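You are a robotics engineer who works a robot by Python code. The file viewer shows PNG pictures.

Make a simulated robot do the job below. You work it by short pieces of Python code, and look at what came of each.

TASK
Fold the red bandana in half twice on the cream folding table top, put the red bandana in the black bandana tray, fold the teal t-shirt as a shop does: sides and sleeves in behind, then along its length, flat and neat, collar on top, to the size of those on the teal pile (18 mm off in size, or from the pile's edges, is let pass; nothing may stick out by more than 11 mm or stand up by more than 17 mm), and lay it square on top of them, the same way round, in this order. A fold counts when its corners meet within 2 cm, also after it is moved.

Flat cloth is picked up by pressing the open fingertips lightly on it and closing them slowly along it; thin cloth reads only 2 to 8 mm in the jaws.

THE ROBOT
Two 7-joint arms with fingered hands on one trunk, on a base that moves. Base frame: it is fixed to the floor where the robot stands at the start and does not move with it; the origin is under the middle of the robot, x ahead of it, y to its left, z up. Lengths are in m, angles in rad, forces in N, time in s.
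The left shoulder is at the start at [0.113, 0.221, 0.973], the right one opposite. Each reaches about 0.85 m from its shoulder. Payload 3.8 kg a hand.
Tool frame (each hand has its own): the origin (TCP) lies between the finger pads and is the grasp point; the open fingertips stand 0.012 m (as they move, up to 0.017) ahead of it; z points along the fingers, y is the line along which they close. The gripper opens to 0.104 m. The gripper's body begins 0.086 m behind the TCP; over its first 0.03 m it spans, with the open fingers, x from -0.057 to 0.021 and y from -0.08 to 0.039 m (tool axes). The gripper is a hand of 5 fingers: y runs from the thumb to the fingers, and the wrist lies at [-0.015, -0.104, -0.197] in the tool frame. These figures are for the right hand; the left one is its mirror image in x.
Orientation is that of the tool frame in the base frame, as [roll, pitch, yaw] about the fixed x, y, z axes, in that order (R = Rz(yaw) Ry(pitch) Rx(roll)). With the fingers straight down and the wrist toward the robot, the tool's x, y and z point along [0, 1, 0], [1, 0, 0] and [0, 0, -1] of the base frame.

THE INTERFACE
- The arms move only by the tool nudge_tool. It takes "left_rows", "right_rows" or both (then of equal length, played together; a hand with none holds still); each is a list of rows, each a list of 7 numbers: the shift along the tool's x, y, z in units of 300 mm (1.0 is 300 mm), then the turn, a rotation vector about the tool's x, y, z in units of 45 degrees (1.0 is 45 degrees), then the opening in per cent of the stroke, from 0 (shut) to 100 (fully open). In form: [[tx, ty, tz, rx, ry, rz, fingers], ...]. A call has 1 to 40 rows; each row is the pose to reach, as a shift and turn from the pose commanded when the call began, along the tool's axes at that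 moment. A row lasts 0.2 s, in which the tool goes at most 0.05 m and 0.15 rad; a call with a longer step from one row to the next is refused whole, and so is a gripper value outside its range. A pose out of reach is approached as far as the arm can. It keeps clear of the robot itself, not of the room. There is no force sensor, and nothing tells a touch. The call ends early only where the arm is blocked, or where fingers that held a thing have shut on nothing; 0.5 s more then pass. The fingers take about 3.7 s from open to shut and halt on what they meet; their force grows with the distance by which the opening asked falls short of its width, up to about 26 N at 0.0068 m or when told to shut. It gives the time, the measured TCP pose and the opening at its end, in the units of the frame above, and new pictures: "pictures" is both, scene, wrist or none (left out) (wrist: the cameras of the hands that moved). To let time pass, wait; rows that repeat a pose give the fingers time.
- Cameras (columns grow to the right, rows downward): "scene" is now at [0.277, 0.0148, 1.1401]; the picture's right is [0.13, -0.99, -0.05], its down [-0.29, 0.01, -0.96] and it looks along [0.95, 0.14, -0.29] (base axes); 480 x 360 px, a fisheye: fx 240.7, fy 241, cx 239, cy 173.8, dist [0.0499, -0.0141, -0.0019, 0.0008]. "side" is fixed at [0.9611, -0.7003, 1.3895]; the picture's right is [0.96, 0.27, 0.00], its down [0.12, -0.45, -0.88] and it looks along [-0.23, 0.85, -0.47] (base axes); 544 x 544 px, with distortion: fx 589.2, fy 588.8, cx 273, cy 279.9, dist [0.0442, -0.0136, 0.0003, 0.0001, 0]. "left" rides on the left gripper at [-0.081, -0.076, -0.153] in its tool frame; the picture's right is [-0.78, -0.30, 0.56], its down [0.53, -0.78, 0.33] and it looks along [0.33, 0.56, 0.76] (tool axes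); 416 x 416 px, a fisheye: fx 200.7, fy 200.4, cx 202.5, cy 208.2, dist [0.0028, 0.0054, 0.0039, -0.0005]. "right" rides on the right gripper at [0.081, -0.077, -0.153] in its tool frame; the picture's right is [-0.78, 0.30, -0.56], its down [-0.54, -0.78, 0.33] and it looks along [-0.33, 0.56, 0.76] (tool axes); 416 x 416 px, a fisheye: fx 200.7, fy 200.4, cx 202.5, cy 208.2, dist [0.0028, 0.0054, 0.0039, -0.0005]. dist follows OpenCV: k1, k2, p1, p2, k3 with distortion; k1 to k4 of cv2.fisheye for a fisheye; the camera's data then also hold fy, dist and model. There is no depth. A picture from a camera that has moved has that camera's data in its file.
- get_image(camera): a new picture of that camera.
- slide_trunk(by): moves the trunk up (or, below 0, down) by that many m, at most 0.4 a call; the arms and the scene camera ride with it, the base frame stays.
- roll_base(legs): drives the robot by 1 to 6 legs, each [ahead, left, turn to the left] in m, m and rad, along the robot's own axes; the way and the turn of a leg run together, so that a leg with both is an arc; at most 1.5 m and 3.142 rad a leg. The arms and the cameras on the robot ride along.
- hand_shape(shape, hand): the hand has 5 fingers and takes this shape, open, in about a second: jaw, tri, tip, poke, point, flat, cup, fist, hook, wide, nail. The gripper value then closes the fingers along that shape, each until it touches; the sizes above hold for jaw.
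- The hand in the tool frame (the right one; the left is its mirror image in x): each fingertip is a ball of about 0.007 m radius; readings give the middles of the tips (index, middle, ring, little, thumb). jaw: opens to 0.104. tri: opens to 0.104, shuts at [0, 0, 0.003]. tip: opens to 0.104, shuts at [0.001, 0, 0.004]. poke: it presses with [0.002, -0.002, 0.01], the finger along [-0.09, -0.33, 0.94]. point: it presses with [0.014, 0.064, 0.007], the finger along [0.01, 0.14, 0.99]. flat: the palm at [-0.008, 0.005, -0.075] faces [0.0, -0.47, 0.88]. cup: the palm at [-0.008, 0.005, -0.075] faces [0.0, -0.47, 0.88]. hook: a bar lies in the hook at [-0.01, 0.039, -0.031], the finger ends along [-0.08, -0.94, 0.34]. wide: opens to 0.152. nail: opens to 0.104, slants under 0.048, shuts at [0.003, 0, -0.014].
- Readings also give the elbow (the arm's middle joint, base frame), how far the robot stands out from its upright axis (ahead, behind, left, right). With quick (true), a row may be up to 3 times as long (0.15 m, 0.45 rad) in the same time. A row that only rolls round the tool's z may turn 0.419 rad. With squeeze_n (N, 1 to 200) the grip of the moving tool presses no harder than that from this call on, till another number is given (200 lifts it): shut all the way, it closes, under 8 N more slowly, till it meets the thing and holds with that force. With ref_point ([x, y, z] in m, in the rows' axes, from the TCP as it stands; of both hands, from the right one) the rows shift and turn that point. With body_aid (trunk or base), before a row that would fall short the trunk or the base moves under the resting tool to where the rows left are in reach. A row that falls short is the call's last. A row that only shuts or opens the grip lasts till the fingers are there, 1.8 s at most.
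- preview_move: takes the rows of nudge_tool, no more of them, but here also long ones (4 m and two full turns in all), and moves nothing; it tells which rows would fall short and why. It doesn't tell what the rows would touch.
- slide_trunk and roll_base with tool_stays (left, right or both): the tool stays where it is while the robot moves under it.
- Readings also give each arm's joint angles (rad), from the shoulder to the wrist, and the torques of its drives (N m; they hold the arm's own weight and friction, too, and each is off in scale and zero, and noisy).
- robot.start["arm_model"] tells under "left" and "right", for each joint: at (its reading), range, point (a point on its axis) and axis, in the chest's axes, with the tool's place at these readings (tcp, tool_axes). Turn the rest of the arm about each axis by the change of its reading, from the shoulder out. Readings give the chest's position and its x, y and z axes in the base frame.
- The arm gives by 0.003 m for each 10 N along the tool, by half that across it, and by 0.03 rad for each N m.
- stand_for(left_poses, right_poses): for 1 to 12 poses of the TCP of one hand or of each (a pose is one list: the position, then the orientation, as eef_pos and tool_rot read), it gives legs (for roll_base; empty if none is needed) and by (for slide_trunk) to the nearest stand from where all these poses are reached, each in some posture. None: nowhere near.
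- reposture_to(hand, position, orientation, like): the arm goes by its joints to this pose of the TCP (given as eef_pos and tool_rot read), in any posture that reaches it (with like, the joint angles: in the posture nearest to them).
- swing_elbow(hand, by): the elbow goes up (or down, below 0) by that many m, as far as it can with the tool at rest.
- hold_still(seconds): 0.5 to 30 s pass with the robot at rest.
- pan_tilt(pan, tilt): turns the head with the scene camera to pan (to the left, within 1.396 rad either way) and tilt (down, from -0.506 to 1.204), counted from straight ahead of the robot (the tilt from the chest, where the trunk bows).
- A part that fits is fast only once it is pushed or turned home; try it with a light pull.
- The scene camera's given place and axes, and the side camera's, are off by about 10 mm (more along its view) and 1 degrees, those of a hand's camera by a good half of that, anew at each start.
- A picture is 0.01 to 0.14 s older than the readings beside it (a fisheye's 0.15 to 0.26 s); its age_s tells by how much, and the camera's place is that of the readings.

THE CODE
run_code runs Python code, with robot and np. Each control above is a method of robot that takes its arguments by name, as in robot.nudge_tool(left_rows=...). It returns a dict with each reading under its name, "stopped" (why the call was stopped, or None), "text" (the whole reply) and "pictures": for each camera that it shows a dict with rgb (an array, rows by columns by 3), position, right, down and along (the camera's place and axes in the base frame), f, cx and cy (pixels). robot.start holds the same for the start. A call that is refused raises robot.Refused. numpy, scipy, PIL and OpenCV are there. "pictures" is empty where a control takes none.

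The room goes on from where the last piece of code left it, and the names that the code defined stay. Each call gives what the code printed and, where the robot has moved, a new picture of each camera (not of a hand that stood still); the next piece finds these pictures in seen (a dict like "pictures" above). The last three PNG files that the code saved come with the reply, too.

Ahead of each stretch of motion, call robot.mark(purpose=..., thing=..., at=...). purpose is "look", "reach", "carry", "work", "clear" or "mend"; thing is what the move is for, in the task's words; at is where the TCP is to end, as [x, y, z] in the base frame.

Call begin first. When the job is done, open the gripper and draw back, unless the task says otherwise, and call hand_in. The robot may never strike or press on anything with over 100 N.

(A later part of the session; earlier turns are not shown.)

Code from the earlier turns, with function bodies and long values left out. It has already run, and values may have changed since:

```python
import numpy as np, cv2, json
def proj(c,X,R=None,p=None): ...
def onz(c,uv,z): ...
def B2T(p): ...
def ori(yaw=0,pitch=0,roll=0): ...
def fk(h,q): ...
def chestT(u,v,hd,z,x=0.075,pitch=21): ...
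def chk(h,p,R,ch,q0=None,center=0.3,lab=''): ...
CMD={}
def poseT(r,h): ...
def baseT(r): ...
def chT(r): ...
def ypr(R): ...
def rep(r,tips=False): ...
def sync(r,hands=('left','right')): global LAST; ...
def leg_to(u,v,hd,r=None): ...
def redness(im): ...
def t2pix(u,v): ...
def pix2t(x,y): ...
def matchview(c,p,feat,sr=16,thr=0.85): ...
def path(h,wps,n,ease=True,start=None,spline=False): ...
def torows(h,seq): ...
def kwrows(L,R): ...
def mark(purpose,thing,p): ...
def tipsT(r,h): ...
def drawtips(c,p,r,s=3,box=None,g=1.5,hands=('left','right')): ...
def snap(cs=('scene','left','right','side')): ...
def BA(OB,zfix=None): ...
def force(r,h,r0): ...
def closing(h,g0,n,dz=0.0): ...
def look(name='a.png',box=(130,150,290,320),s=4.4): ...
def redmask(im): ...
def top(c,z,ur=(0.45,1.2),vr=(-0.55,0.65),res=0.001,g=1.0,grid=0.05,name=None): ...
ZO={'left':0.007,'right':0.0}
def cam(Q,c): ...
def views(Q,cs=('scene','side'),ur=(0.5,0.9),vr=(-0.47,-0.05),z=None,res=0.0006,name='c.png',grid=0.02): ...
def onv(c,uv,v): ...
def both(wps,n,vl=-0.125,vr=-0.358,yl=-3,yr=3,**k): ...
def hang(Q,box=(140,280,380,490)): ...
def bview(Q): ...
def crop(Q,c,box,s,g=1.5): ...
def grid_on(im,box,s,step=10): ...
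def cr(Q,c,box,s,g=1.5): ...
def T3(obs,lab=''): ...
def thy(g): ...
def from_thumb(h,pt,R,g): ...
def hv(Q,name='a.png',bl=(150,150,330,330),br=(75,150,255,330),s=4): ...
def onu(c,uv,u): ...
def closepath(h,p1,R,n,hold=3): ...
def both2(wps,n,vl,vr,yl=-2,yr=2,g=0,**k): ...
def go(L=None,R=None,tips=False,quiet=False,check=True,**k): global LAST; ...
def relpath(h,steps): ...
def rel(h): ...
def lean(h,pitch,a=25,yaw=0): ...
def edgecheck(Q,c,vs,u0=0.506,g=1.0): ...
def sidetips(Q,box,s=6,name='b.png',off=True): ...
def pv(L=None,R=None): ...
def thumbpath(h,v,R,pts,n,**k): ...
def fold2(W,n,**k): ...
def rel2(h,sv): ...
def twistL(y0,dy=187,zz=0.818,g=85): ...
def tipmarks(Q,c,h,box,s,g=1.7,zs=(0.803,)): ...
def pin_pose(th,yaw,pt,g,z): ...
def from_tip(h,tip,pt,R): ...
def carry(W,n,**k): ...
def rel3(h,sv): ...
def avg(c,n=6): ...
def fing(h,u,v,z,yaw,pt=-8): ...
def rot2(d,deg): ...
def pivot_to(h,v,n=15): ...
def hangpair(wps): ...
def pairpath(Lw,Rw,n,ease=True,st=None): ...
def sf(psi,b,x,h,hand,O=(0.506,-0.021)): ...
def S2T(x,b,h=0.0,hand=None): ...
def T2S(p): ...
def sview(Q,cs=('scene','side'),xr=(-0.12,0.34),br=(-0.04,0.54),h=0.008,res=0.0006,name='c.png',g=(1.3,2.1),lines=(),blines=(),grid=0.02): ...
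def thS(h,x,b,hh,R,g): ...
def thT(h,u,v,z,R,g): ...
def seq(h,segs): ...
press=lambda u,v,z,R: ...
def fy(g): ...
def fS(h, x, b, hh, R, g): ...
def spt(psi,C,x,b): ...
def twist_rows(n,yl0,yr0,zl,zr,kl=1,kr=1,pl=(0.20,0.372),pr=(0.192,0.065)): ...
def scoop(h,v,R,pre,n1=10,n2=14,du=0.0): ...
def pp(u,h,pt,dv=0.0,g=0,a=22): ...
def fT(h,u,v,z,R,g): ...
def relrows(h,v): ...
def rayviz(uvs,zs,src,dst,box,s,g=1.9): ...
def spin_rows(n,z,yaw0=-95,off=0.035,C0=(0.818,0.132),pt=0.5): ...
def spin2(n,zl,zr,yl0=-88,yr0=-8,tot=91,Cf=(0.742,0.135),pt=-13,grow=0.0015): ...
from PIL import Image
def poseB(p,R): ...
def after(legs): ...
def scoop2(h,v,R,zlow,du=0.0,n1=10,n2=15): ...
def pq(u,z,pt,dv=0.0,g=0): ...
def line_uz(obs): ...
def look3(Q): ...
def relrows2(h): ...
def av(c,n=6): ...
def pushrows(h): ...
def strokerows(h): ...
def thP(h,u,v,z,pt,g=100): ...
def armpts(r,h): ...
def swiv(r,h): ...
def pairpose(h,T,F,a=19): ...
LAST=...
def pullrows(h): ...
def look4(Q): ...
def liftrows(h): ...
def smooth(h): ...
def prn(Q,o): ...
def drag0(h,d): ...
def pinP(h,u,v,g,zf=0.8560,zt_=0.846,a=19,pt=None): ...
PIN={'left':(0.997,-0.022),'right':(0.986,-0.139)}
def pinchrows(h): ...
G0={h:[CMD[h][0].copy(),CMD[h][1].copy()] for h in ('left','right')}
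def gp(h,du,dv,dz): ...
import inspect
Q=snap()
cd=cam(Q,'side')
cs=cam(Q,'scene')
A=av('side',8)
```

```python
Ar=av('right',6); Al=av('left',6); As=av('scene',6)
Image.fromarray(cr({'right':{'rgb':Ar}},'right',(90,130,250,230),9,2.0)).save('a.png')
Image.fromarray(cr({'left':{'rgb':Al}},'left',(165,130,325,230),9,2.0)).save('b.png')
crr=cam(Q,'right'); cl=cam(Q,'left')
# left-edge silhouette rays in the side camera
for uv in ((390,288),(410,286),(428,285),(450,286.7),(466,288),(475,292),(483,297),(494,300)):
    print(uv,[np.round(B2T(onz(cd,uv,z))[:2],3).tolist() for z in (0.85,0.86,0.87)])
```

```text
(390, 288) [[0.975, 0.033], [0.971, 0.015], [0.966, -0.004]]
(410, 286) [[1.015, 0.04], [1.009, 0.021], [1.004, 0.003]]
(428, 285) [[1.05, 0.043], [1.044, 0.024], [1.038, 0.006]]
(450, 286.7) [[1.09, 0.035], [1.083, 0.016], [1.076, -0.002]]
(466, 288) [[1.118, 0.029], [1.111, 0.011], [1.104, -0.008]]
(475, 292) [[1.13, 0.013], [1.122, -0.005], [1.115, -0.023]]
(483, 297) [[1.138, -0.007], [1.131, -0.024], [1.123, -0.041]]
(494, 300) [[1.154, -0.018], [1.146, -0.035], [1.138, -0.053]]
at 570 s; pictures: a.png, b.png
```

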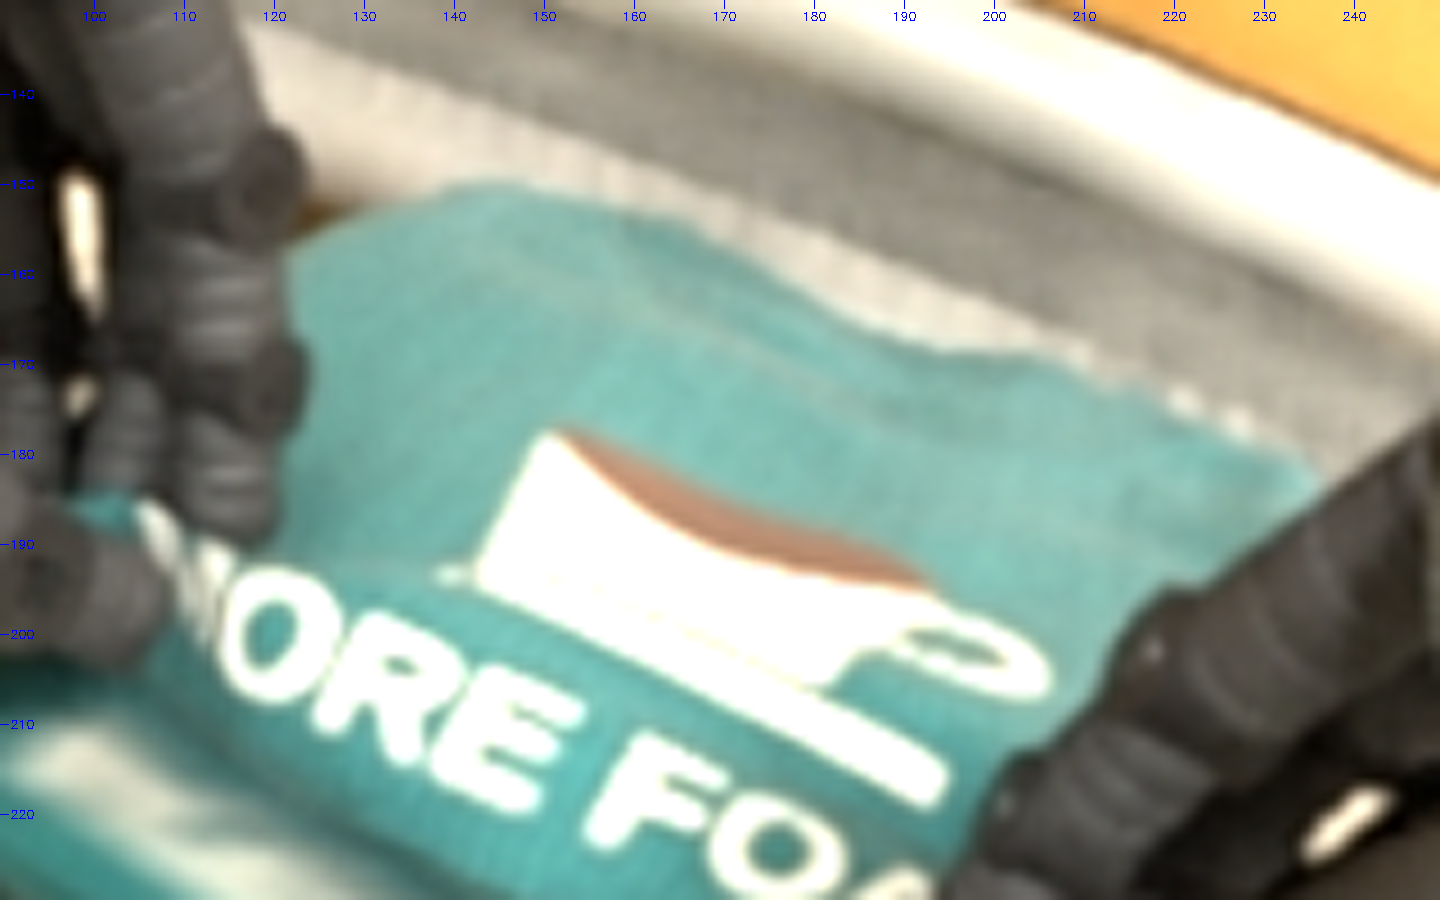

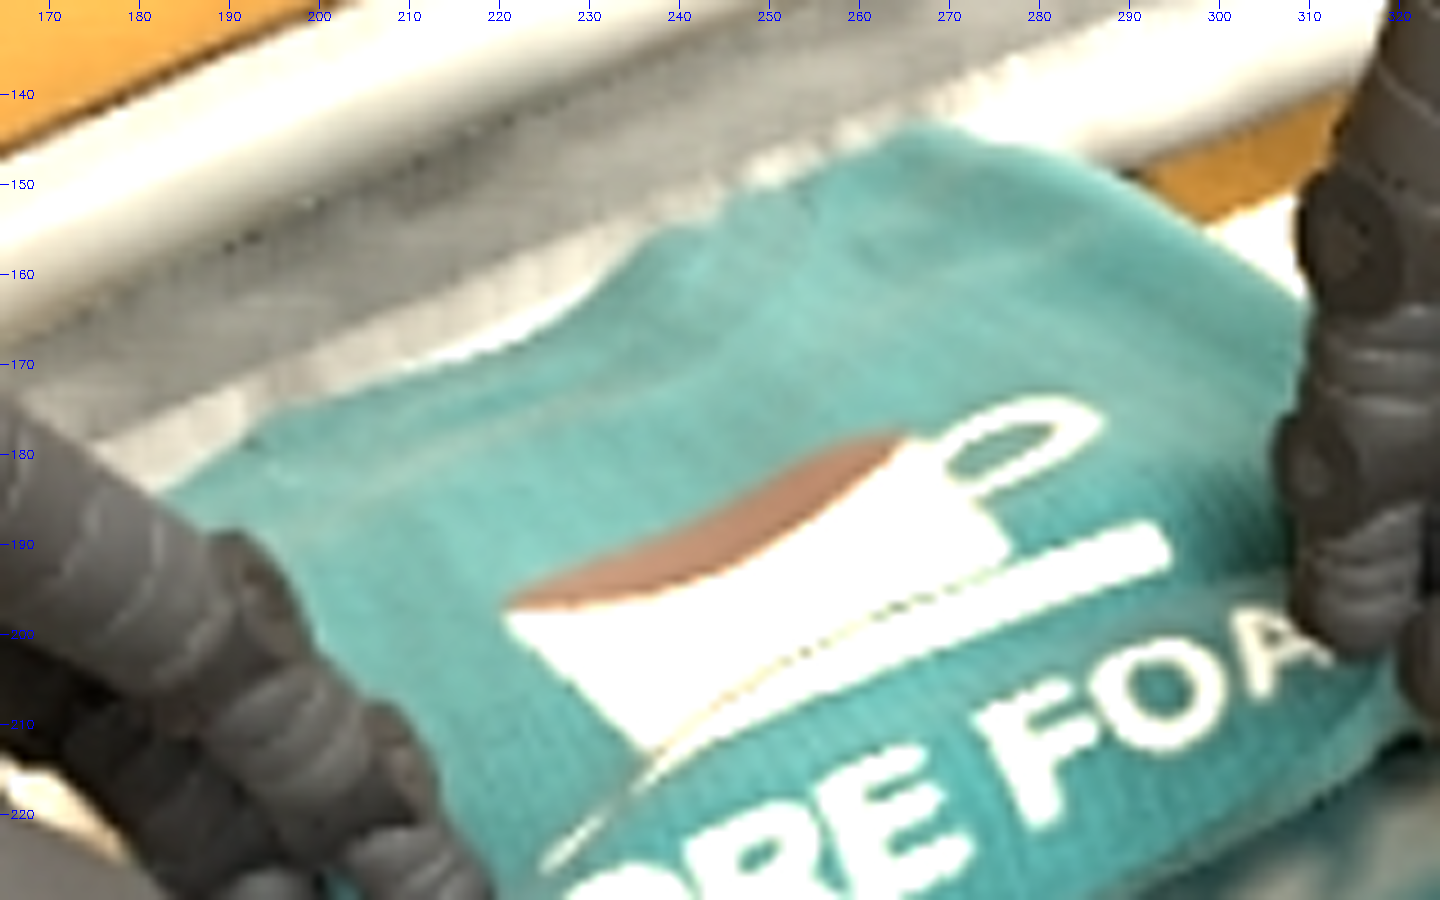

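```python
def sil(c1,p1,c2,p2,n=200):
    # for each point of outline p1 (camera c1), find the depth at which it falls on the outline p2 (camera c2)
    P2=np.array(p2,float); out=[]
    tt=np.linspace(0,1,50)[:,None]; D=np.vstack([a+(b-a)*tt for a,b in zip(P2,P2[1:])])
    for uv in p1:
        best=None
        for z in np.linspace(0.83,0.89,121):
            X=onz(c1,uv,z); q=proj(c2,X)[0]; d=np.linalg.norm(D-q,axis=1).min()
            if best is None or d<best[0]: best=(d,B2T(X))
        print(uv,best[1].round(4),round(best[0],1))
sil(crr,[(123,156),(130,153.5),(138,151),(145,149.5),(152,151),(164,154)],cd,[(390,288),(410,286),(428,285),(450,286.7),(466,288),(475,292),(483,297),(494,300),(499,311)])
print()
sil(cl,[(309,162),(298,155),(290,150),(280,146),(266,142.5)],cs,[(302,102),(300,96),(297,90),(293,85),(289,83),(276,82)])
print()
sil(cl,[(309,162),(298,155),(290,150),(280,146),(266,142.5)],cd,[(400,345),(430,345),(450,344),(470,340),(485,339),(500,341),(517,344)])
prn(Q,dict(tipL=dict(s=(232,82),d=(494,300),l=(194,176),r=(165,154)),tipR=dict(s=(275.5,81.7),d=(521,333),l=(245,151)),shR=dict(s=(290,83.3),d=(517.5,346),l=(266,142.5))))
```

```text
(123, 156) [1.0232 0.0041 0.8705] 0.1
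(130, 153.5) [ 1.0332 -0.0022  0.8745] 0.1
(138, 151) [1.127  0.0214 0.8485] 0.0
(145, 149.5) [1.1125 0.0026 0.862 ] 0.1
(152, 151) [ 1.1223 -0.0091  0.861 ] 0.1
(164, 154) [ 1.1491 -0.028   0.8555] 0.2

(309, 162) [ 1.001  -0.1855  0.858 ] 9.3
(298, 155) [ 1.0399 -0.1915  0.8555] 1.2
(290, 150) [ 1.0627 -0.191   0.8585] 0.1
(280, 146) [ 1.0937 -0.1888  0.8595] 0.1
(266, 142.5) [ 1.1147 -0.1725  0.868 ] 0.0

(309, 162) [ 0.9911 -0.1793  0.8635] 0.2
(298, 155) [ 1.0192 -0.1801  0.8655] 0.2
(290, 150) [ 1.0397 -0.1793  0.8685] 0.1
(280, 146) [ 1.0653 -0.1761  0.8705] 0.2
(266, 142.5) [ 1.1294 -0.178   0.863 ] 0.4
tipL [ 1.1501 -0.027   0.8531] [array([-0. , -0.7]), array([-0.2,  1. ]), array([ 0.3, -1.6]), array([-1.6,  0.8])]
tipR [ 1.1522 -0.1394  0.8554] [array([-0.7, -0.6]), array([-0.4,  1. ]), array([ 0.5, -0.3])]
shR [ 1.1312 -0.1779  0.8606] [array([0.7, 0.1]), array([ 0.4, -1.2]), array([-0.1,  1. ])]
at 570 s; pictures: none, as the robot has not moved
```

```python
pl=gp('left',-0.0775,-0.005,0.005); pr=gp('right',-0.0805,-0.005,0.005)
mark('mend','teal t-shirt',pl[0])
L,R=pairpath([gp('left',-0.072,-0.0045,0.011),pl],[gp('right',-0.074,-0.0045,0.011),pr],7)
go(L,R)
Q=snap(); look3(Q)
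```

```text
t 571.6 stopped None base [ 0.337 -0.069  0.189] chest [ 0.395 -0.069  1.025]
  left [ 0.9081 -0.0253  0.8673] [ -0.1  28.1 -18.7] dev [-0.7  0.4  0.7] gap 0.0083 elb [0.63 0.36 1.03] q [ 2.    0.9  -1.8   2.27  0.33 -1.06  1.84]
  right [ 0.894  -0.1451  0.8604] [ 0.2 28.2 18.9] dev [-0.8  0.2  0.8] gap 0.004 elb [ 0.61 -0.52  1.06] q [ 2.21  1.01 -2.05  2.36  0.28 -0.98  1.94]
at 572 s; pictures: scene, right, left, side, a.png, b.png, c.png
```

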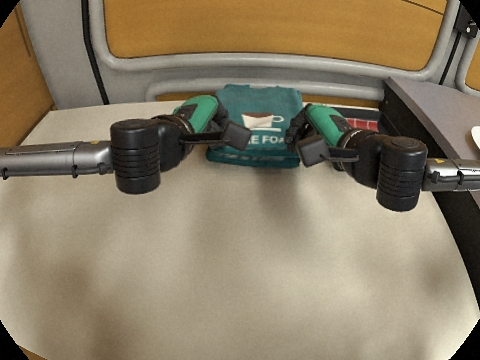

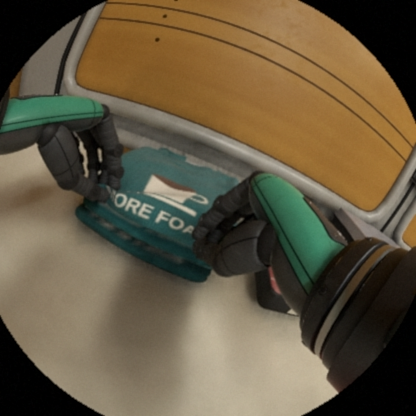

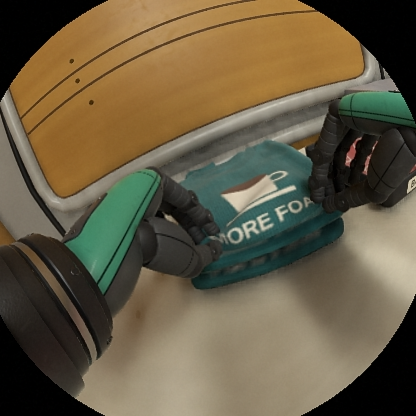

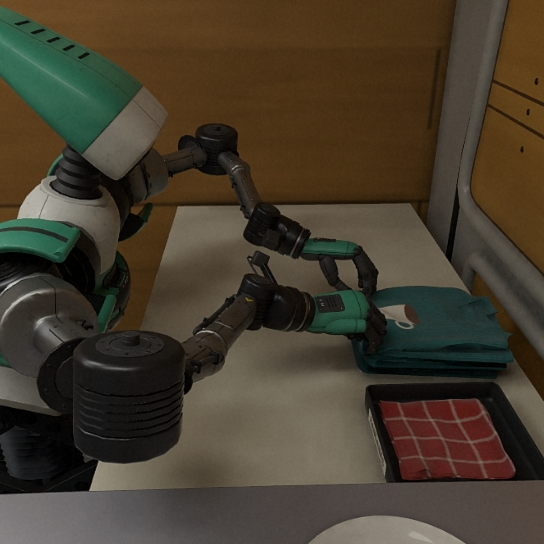

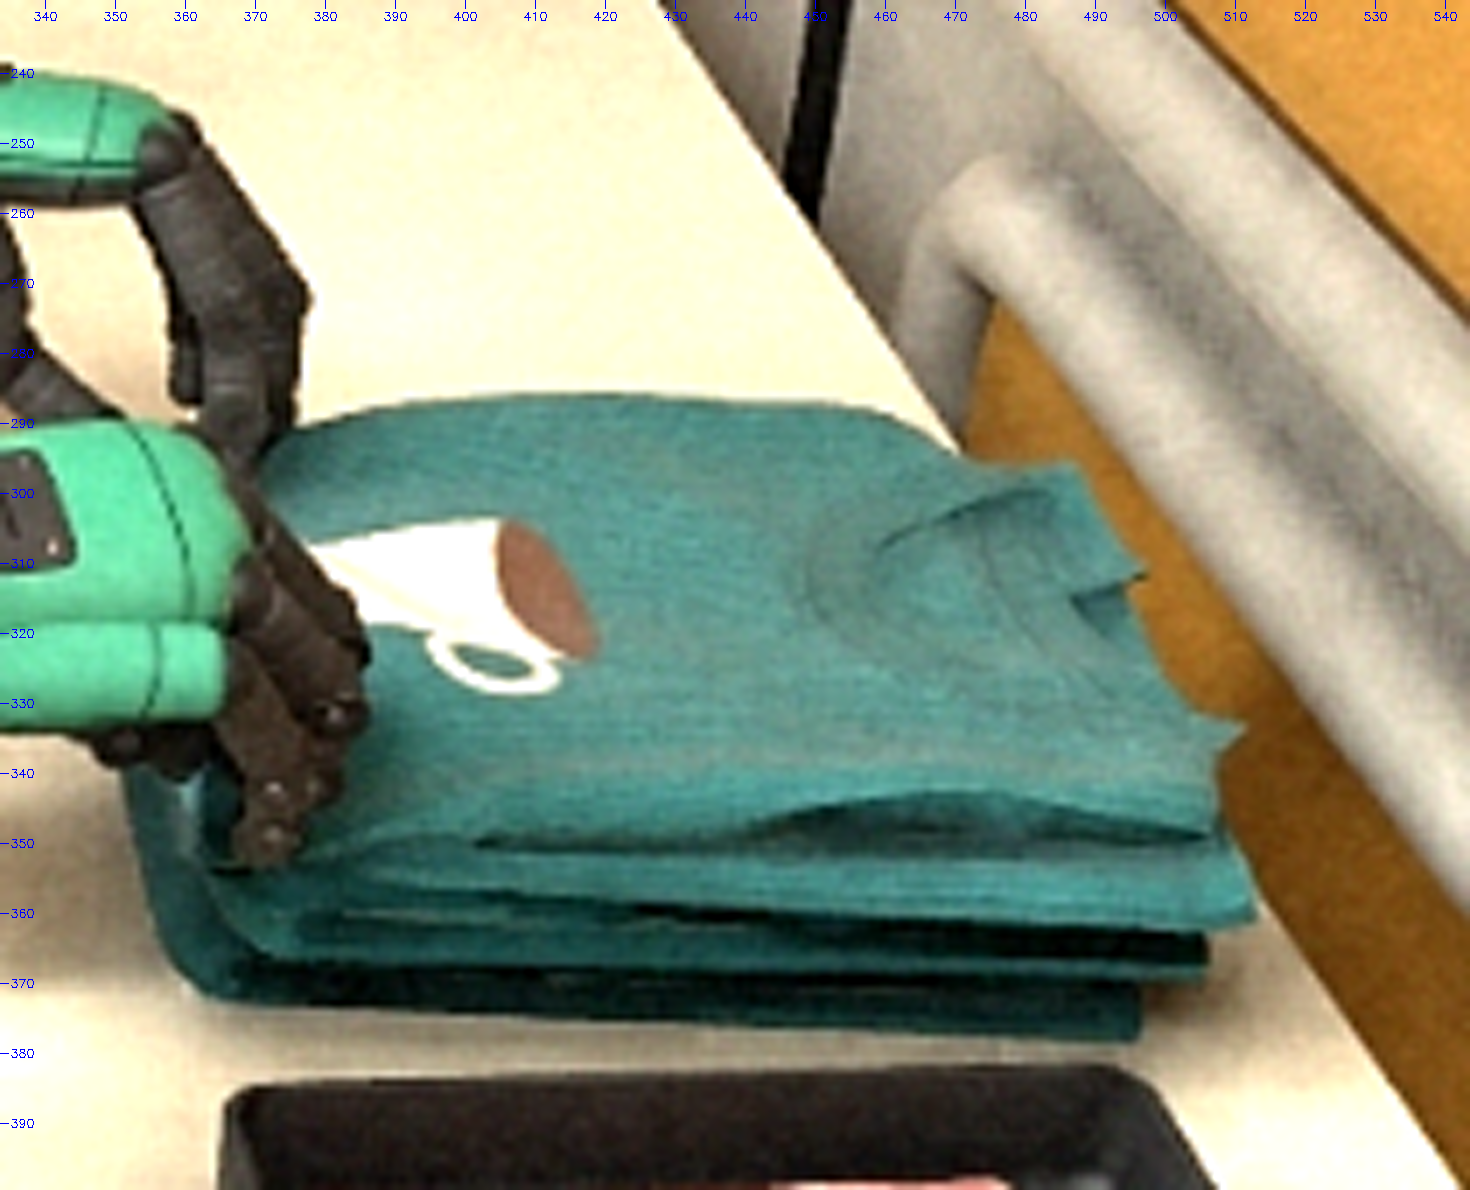

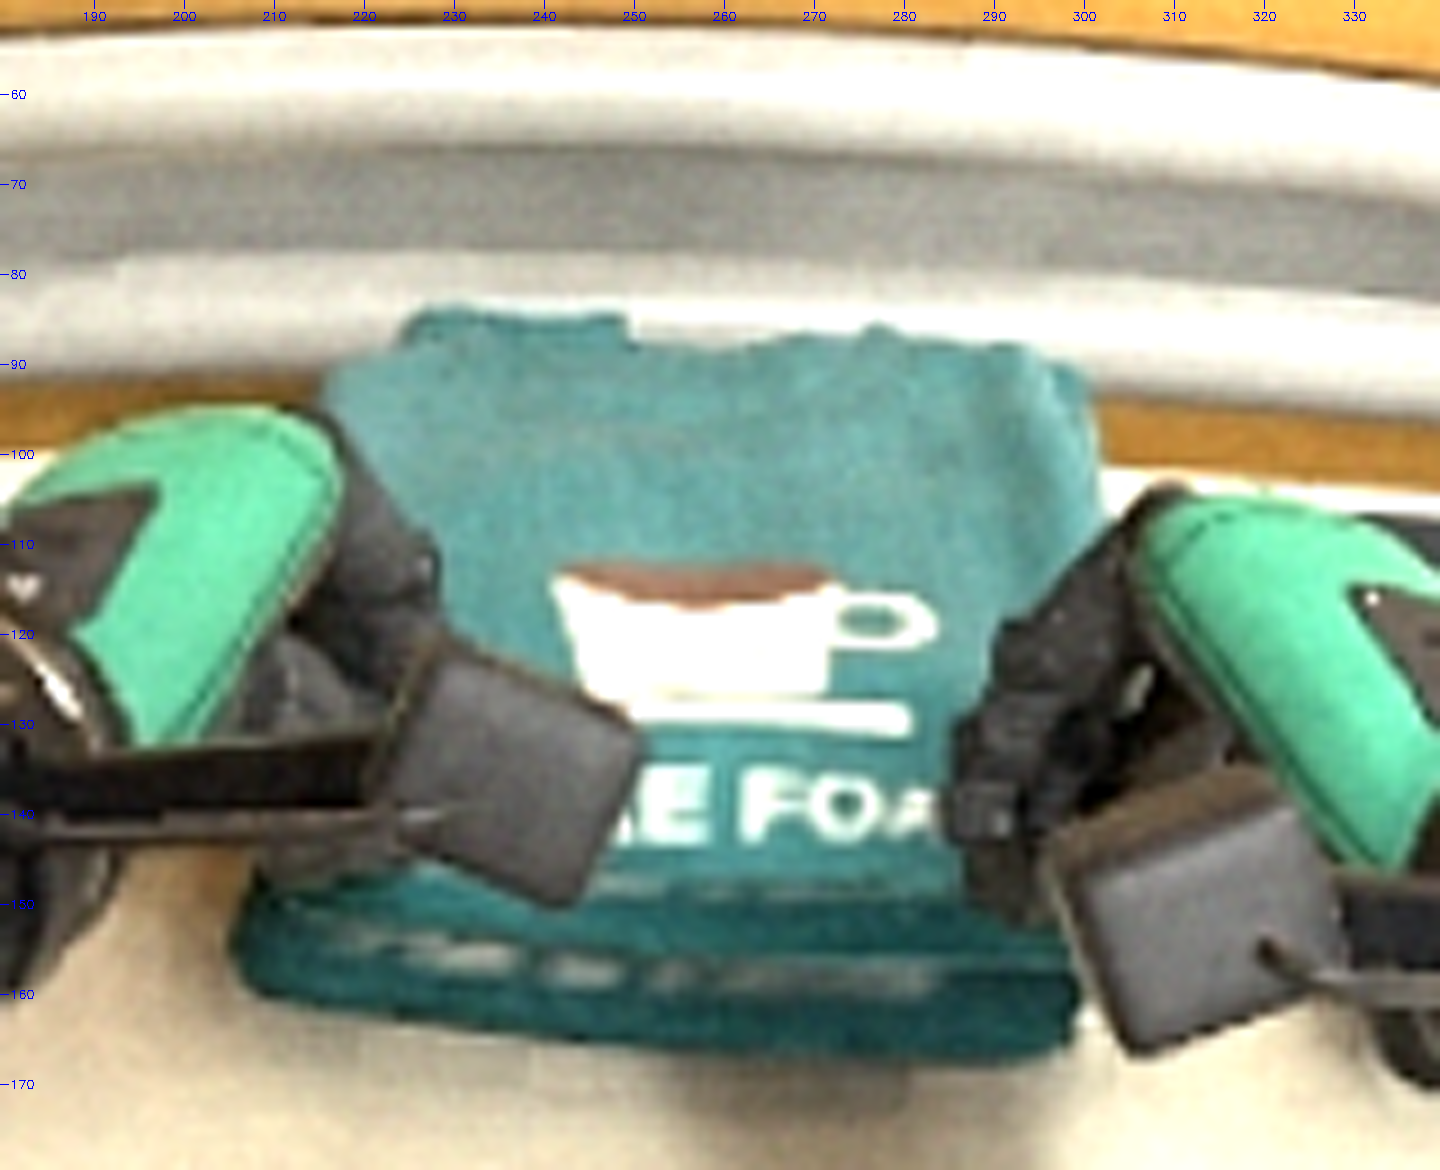

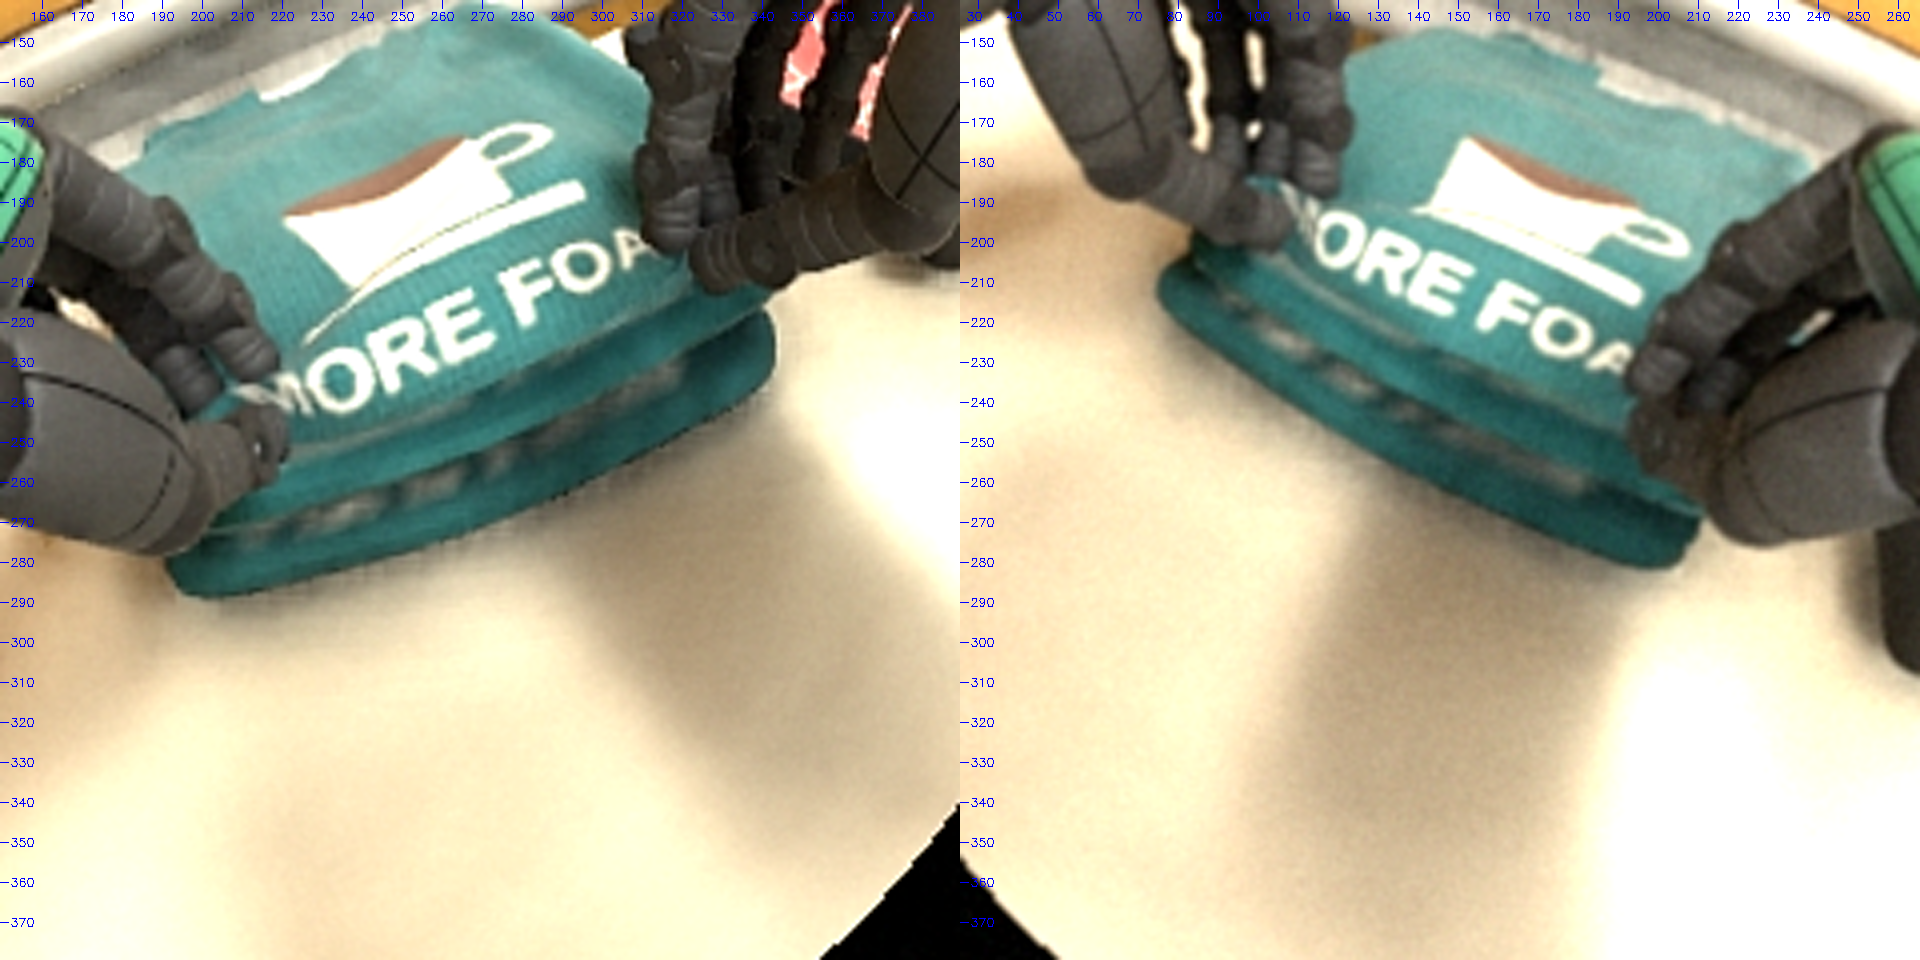

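```python
o=prn(Q,dict(A=dict(s=(249,84.7),d=(497,311.5),l=(213,162),r=(186,155.5)),B=dict(s=(226,84.2),d=(487,296),l=(187,170)),tipR=dict(s=(277,85.6),d=(511.5,333.5)),cupR=dict(l=(268,174),r=(195,191),s=(272,114),d=(418.5,323.5)),cupL=dict(l=(220,193.5),r=(152,174),d=(405.5,304),s=(241,113.5))))
cd=cam(Q,'side'); cs=cam(Q,'scene')
A=av('side',8); As=av('scene',8)
Image.fromarray(cr({'side':{'rgb':A}},'side',(420,270,540,380),12,2.6)).save('a.png')
Image.fromarray(cr({'scene':{'rgb':As}},'scene',(205,70,315,130),13,1.6)).save('b.png')
for nm,uv,z in (('hemR',(513,360),0.841),('hemRmid',(500,327),0.843),('hemRmid2',(494,315),0.843),('shR',(507,348),0.858),('tipL',(483,300),0.855)):
    print(nm,np.round(B2T(onz(cd,uv,z)),4))
```

```text
A [ 1.1379 -0.0717  0.8572] [array([ 0.1, -1.2]), array([-0.4,  0.4]), array([-0.3, -1.5]), array([-1.4,  2.1])]
B [ 1.1409 -0.015   0.857 ] [array([ 1.2, -1.2]), array([-0.3, -0. ]), array([-0.7,  1.9])]
tipR [ 1.1347 -0.143   0.857 ] [array([-0.2, -0.7]), array([-0.6,  1. ])]
cupR [ 0.9875 -0.1191  0.8626] [array([-2.8, -1.5]), array([-1. ,  1.2]), array([ 1.1, -0.9]), array([-1.3,  1.6])]
cupL [ 0.9829 -0.0542  0.8641] [array([-0.3, -0.6]), array([-1.5,  0.2]), array([-0.1,  0.5]), array([ 0.7, -0.5])]
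hemR [ 1.1222 -0.1908  0.841 ]
hemRmid [ 1.1364 -0.0981  0.843 ]
hemRmid2 [ 1.1406 -0.0588  0.843 ]
shR [ 1.1129 -0.1824  0.858 ]
tipL [ 1.1306 -0.0262  0.855 ]
at 572 s; pictures: a.png, b.png
```

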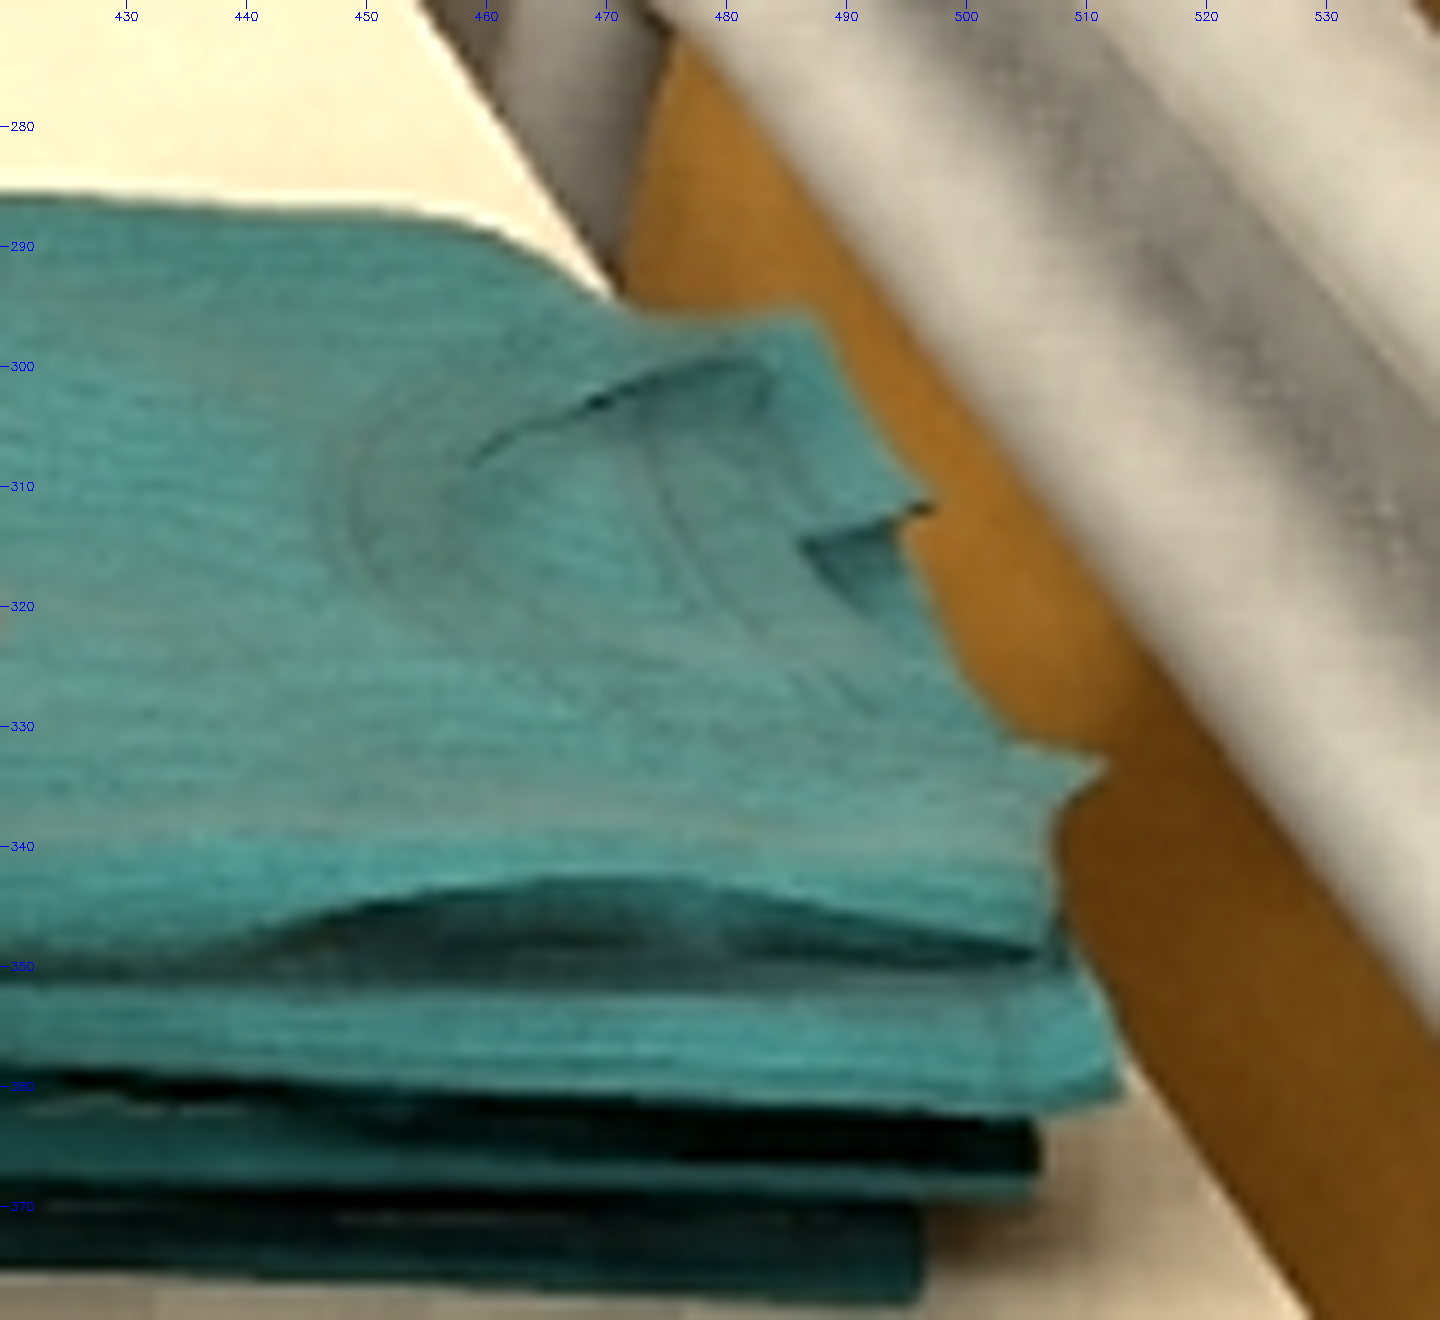

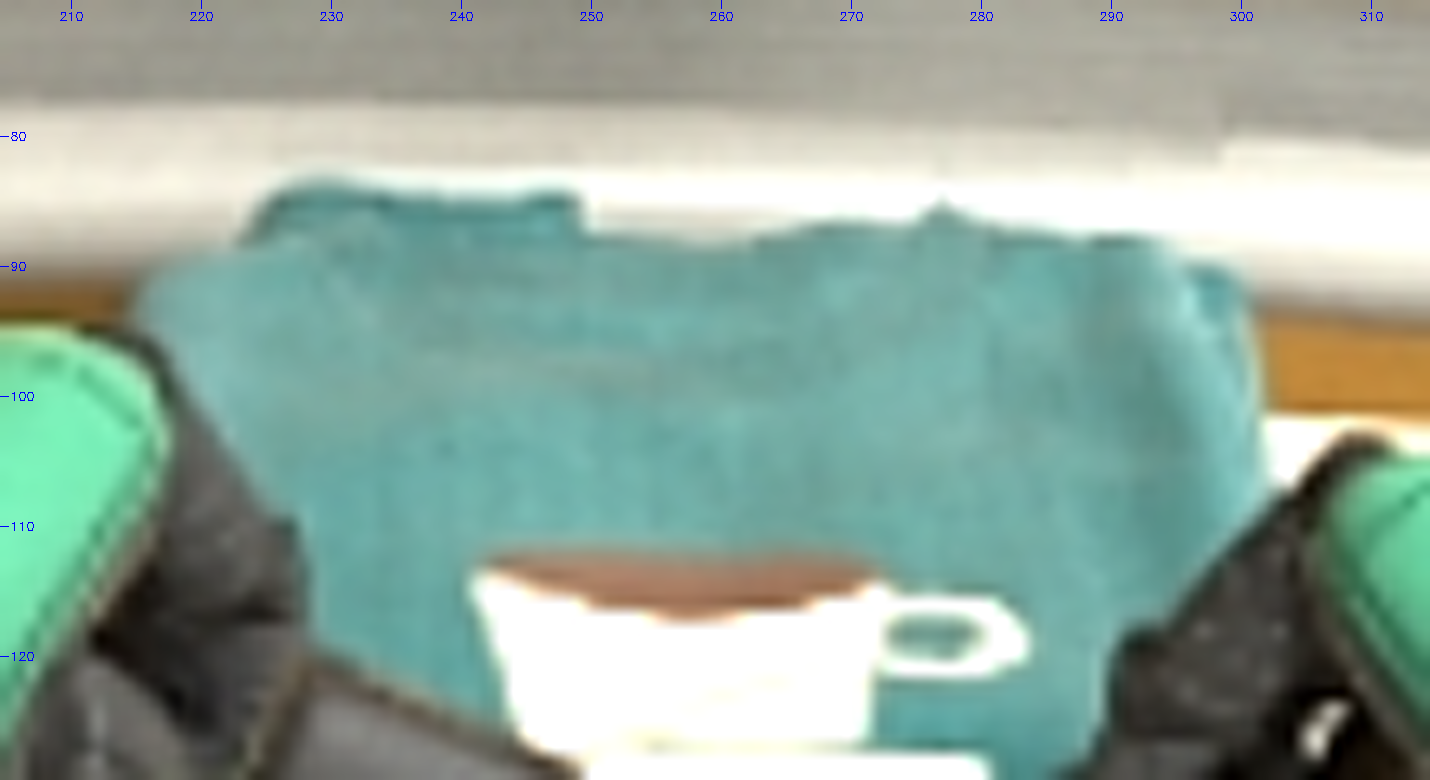

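```python
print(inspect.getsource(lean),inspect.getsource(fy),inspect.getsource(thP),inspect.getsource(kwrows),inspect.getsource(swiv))
print(tipsT(LAST,'left').round(4)); print(tipsT(LAST,'right').round(4))
for j in robot.start['arm_model']['left']['joints'] if isinstance(robot.start['arm_model']['left'],dict) and 'joints' in robot.start['arm_model']['left'] else []: print(j['range'])
print(robot.start['arm_model']['left'].keys())
```

```text
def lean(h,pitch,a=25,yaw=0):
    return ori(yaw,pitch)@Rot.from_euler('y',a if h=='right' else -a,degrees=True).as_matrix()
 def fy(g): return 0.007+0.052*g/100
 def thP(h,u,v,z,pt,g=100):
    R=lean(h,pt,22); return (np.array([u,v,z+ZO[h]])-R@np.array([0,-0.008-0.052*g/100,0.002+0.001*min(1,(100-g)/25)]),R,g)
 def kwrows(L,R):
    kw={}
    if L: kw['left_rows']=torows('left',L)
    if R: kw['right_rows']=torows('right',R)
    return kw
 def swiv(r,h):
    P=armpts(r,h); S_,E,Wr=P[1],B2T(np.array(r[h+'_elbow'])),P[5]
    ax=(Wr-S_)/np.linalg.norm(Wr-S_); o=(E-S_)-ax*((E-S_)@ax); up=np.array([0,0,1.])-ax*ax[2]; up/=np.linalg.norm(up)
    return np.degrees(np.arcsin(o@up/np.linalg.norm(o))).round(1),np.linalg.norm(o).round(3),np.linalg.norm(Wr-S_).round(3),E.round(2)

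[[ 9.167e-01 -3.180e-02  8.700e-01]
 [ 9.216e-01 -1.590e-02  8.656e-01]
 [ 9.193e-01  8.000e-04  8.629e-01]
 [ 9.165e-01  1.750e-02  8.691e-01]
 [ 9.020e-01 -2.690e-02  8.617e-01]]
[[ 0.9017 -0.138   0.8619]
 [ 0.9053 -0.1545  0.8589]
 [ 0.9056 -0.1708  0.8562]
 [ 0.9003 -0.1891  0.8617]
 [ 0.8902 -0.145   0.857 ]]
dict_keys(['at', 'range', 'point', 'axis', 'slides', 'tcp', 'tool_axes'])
at 572 s; pictures: none, as the robot has not moved
```

```python
print(np.round(robot.start['arm_model']['left']['range'],2).tolist())
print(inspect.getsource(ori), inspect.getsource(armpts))
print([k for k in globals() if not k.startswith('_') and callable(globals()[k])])
for yaw in (-45,-60,-75,-90):
  for pt in (25,35,45):
    R=lean('left',pt,10,yaw)
    p=np.array([1.07,0.0,0.869])
    s=[[CMD['left'][0]+[0,0,0.05],CMD['left'][1],30],[p+[0,0.01,0.04],R,30],[p,R,30],[p+[0.016,-0.008,0.006],R,30]]
    t=robot.preview_move(**kwrows(s,None))['text']
    print(yaw,pt,R[:,1].round(2),t[:260].replace('\n',' '))
```

```text
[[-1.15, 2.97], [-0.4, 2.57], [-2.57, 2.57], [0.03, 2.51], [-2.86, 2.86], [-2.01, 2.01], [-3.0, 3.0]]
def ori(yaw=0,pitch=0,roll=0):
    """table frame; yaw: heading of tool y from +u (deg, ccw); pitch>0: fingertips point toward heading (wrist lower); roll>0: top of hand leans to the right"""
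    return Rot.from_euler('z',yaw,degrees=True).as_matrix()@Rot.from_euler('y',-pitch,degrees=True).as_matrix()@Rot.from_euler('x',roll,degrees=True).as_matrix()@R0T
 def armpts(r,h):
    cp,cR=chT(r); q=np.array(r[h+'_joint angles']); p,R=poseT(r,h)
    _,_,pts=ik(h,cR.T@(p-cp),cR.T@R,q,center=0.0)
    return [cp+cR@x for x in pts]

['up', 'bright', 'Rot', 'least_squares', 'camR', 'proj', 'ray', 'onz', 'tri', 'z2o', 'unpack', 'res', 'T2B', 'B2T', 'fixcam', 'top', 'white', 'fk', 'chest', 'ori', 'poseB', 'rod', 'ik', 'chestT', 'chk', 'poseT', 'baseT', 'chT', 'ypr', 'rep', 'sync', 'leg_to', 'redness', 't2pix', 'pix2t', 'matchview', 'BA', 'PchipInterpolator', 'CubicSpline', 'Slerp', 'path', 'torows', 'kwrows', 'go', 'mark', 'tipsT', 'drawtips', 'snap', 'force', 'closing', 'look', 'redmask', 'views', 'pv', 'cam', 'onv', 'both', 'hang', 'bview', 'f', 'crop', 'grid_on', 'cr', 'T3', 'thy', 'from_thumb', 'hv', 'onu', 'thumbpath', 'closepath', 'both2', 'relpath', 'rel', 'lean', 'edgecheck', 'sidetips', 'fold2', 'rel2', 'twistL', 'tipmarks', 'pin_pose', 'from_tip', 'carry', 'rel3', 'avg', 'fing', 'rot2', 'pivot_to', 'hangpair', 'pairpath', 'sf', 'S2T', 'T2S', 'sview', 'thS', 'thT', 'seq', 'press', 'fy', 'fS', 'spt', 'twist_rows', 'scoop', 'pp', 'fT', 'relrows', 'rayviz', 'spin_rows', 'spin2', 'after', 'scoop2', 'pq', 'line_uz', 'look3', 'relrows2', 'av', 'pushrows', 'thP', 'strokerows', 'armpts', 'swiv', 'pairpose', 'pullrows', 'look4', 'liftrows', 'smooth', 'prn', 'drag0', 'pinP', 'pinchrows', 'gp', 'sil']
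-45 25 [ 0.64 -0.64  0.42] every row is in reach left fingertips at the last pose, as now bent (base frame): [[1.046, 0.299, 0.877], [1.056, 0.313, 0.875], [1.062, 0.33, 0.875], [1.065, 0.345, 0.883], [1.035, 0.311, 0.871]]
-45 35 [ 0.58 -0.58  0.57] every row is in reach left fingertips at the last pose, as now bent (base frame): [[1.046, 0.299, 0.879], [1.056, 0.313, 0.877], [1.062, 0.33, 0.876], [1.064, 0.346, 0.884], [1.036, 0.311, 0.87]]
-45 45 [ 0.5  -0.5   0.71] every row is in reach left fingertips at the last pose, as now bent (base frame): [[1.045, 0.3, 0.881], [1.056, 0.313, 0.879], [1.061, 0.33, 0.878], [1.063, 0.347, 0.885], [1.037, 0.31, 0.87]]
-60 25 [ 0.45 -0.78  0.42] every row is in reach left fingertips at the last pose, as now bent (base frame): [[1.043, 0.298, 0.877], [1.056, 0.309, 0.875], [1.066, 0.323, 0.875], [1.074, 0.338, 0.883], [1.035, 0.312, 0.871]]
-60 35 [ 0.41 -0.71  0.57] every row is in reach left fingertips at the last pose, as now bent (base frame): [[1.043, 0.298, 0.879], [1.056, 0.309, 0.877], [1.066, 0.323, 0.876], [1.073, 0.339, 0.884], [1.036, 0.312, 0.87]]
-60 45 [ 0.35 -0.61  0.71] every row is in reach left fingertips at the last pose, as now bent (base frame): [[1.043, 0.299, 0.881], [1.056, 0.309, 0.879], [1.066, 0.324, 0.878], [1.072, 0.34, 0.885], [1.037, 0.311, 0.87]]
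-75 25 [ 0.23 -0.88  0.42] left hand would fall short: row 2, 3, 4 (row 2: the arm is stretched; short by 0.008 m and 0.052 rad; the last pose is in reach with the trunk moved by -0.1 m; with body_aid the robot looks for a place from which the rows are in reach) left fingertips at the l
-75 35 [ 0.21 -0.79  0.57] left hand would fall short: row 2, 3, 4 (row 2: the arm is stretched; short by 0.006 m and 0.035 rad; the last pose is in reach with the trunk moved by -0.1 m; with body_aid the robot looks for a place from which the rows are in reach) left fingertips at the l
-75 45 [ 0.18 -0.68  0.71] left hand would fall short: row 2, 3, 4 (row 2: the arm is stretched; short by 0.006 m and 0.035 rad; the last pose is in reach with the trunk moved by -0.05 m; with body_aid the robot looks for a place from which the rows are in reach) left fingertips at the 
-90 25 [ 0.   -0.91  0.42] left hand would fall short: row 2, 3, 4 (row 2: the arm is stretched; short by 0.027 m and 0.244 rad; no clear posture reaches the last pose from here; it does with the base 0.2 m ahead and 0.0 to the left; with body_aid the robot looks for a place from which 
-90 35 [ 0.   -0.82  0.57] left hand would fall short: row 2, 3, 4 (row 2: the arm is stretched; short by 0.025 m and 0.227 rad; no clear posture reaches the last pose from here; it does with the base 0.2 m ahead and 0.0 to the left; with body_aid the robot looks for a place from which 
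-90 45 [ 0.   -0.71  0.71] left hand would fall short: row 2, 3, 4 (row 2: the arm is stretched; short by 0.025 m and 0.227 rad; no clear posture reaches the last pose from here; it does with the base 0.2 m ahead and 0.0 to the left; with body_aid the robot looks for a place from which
at 572 s; pictures: scene, side
```

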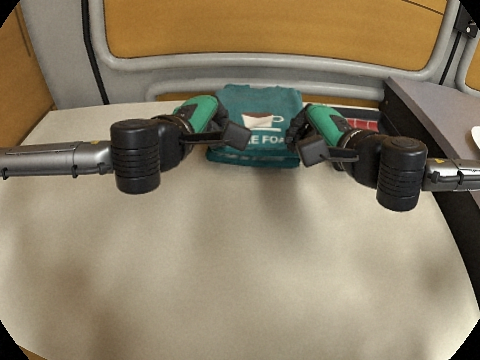

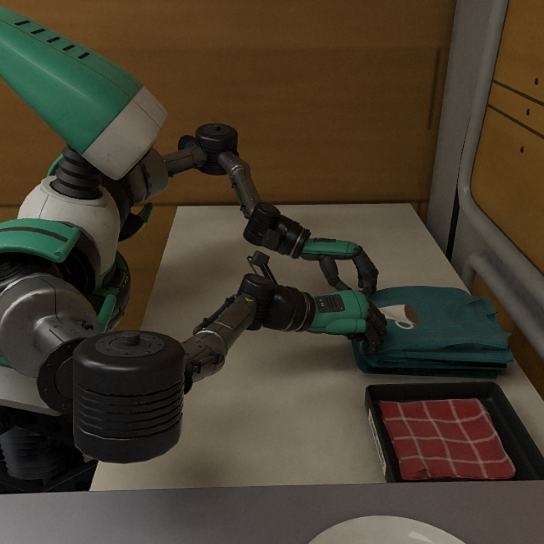

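```python
pl=gp('left',-0.0855,-0.005,0.005); pr=gp('right',-0.083,-0.005,0.004)
mark('mend','teal t-shirt',pl[0])
L,R=pairpath([pl],[pr],3)
go(L,R,quiet=True)
# left: open with the fingers staying put, then up and over to the left edge
p,R0_,_=CMD['left']; pf=p+R0_@np.array([0,fy(8),0.004])
print(pf)
Lr=[]
for g,dz in ((5,0),(11,0.0005),(16,0.0015),(21,0.004),(25,0.010),(28,0.02)):
    Lr.append([pf+[0,0,dz]-R0_@np.array([0,fy(max(g,8)),0.004]),R0_,g])
Rs=lean('left',33,-3,-62)
def idxP(u,v,z,R,g):  # left index tip centre at true (u,v,z)
    return [np.array([u,v,z+ZO['left']])-R@np.array([-0.006,fy(g),0.004]),R,g]
hov=idxP(1.066,0.010,0.900,Rs,36)
mid=[(Lr[-1][0]+hov[0])/2+[-0.01,0.005,0.016],lean('left',30,8,-28),33]
Lr+=path('left',[mid,hov],12,start=Lr[-1])
mark('mend','teal t-shirt',hov[0])
r=go(Lr,None,tips=True)
print(swiv(r,'left'))
Q=snap(); look3(Q)
Image.fromarray(cr(Q,'left',(120,100,416,396),4,1.8)).save('c.png')
```

```text
[ 0.91241827 -0.027       0.86848825]
t 577.4 stopped None base [ 0.337 -0.069  0.189] chest [ 0.396 -0.069  1.022]
  left [1.0589 0.0342 0.8973] [-61.8  33.    3.2] dev [-1.   0.4  0.7] gap 0.036 elb [0.67 0.29 1.12] q [ 2.4   0.54 -2.51  1.24  0.62  0.65  1.32]
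    tips [[-0.0054, 0.0254, 0.0041], [0.0111, 0.0259, 0.0035], [0.0275, 0.0253, -0.0002], [0.0426, 0.0284, -0.0126], [0.0001, -0.0269, 0.0036]] tq [12.53, -2.65, 5.71, -3.57, 0.83, 0.27, 0.06]
  right [ 0.891  -0.1455  0.8598] [ 0.1 28.1 18.8] dev [-1.3 -0.2  1.2] gap 0.004 elb [ 0.61 -0.52  1.06] q [ 2.22  1.02 -2.05  2.38  0.29 -0.98  1.94]
    tips [[0.006, 0.0075, 0.0045], [-0.011, 0.0092, 0.0032], [-0.0273, 0.0081, 0.0003], [-0.0422, 0.006, -0.0126], [-0.0003, -0.005, 0.0012]] tq [10.62, -2.22, 6.31, 0.27, -0.34, 0.4, 0.02]
(np.float64(44.3), np.float64(0.155), np.float64(0.541), array([0.67, 0.29, 1.12]))
at 577 s; pictures: scene, left, side, a.png, b.png, c.png
```

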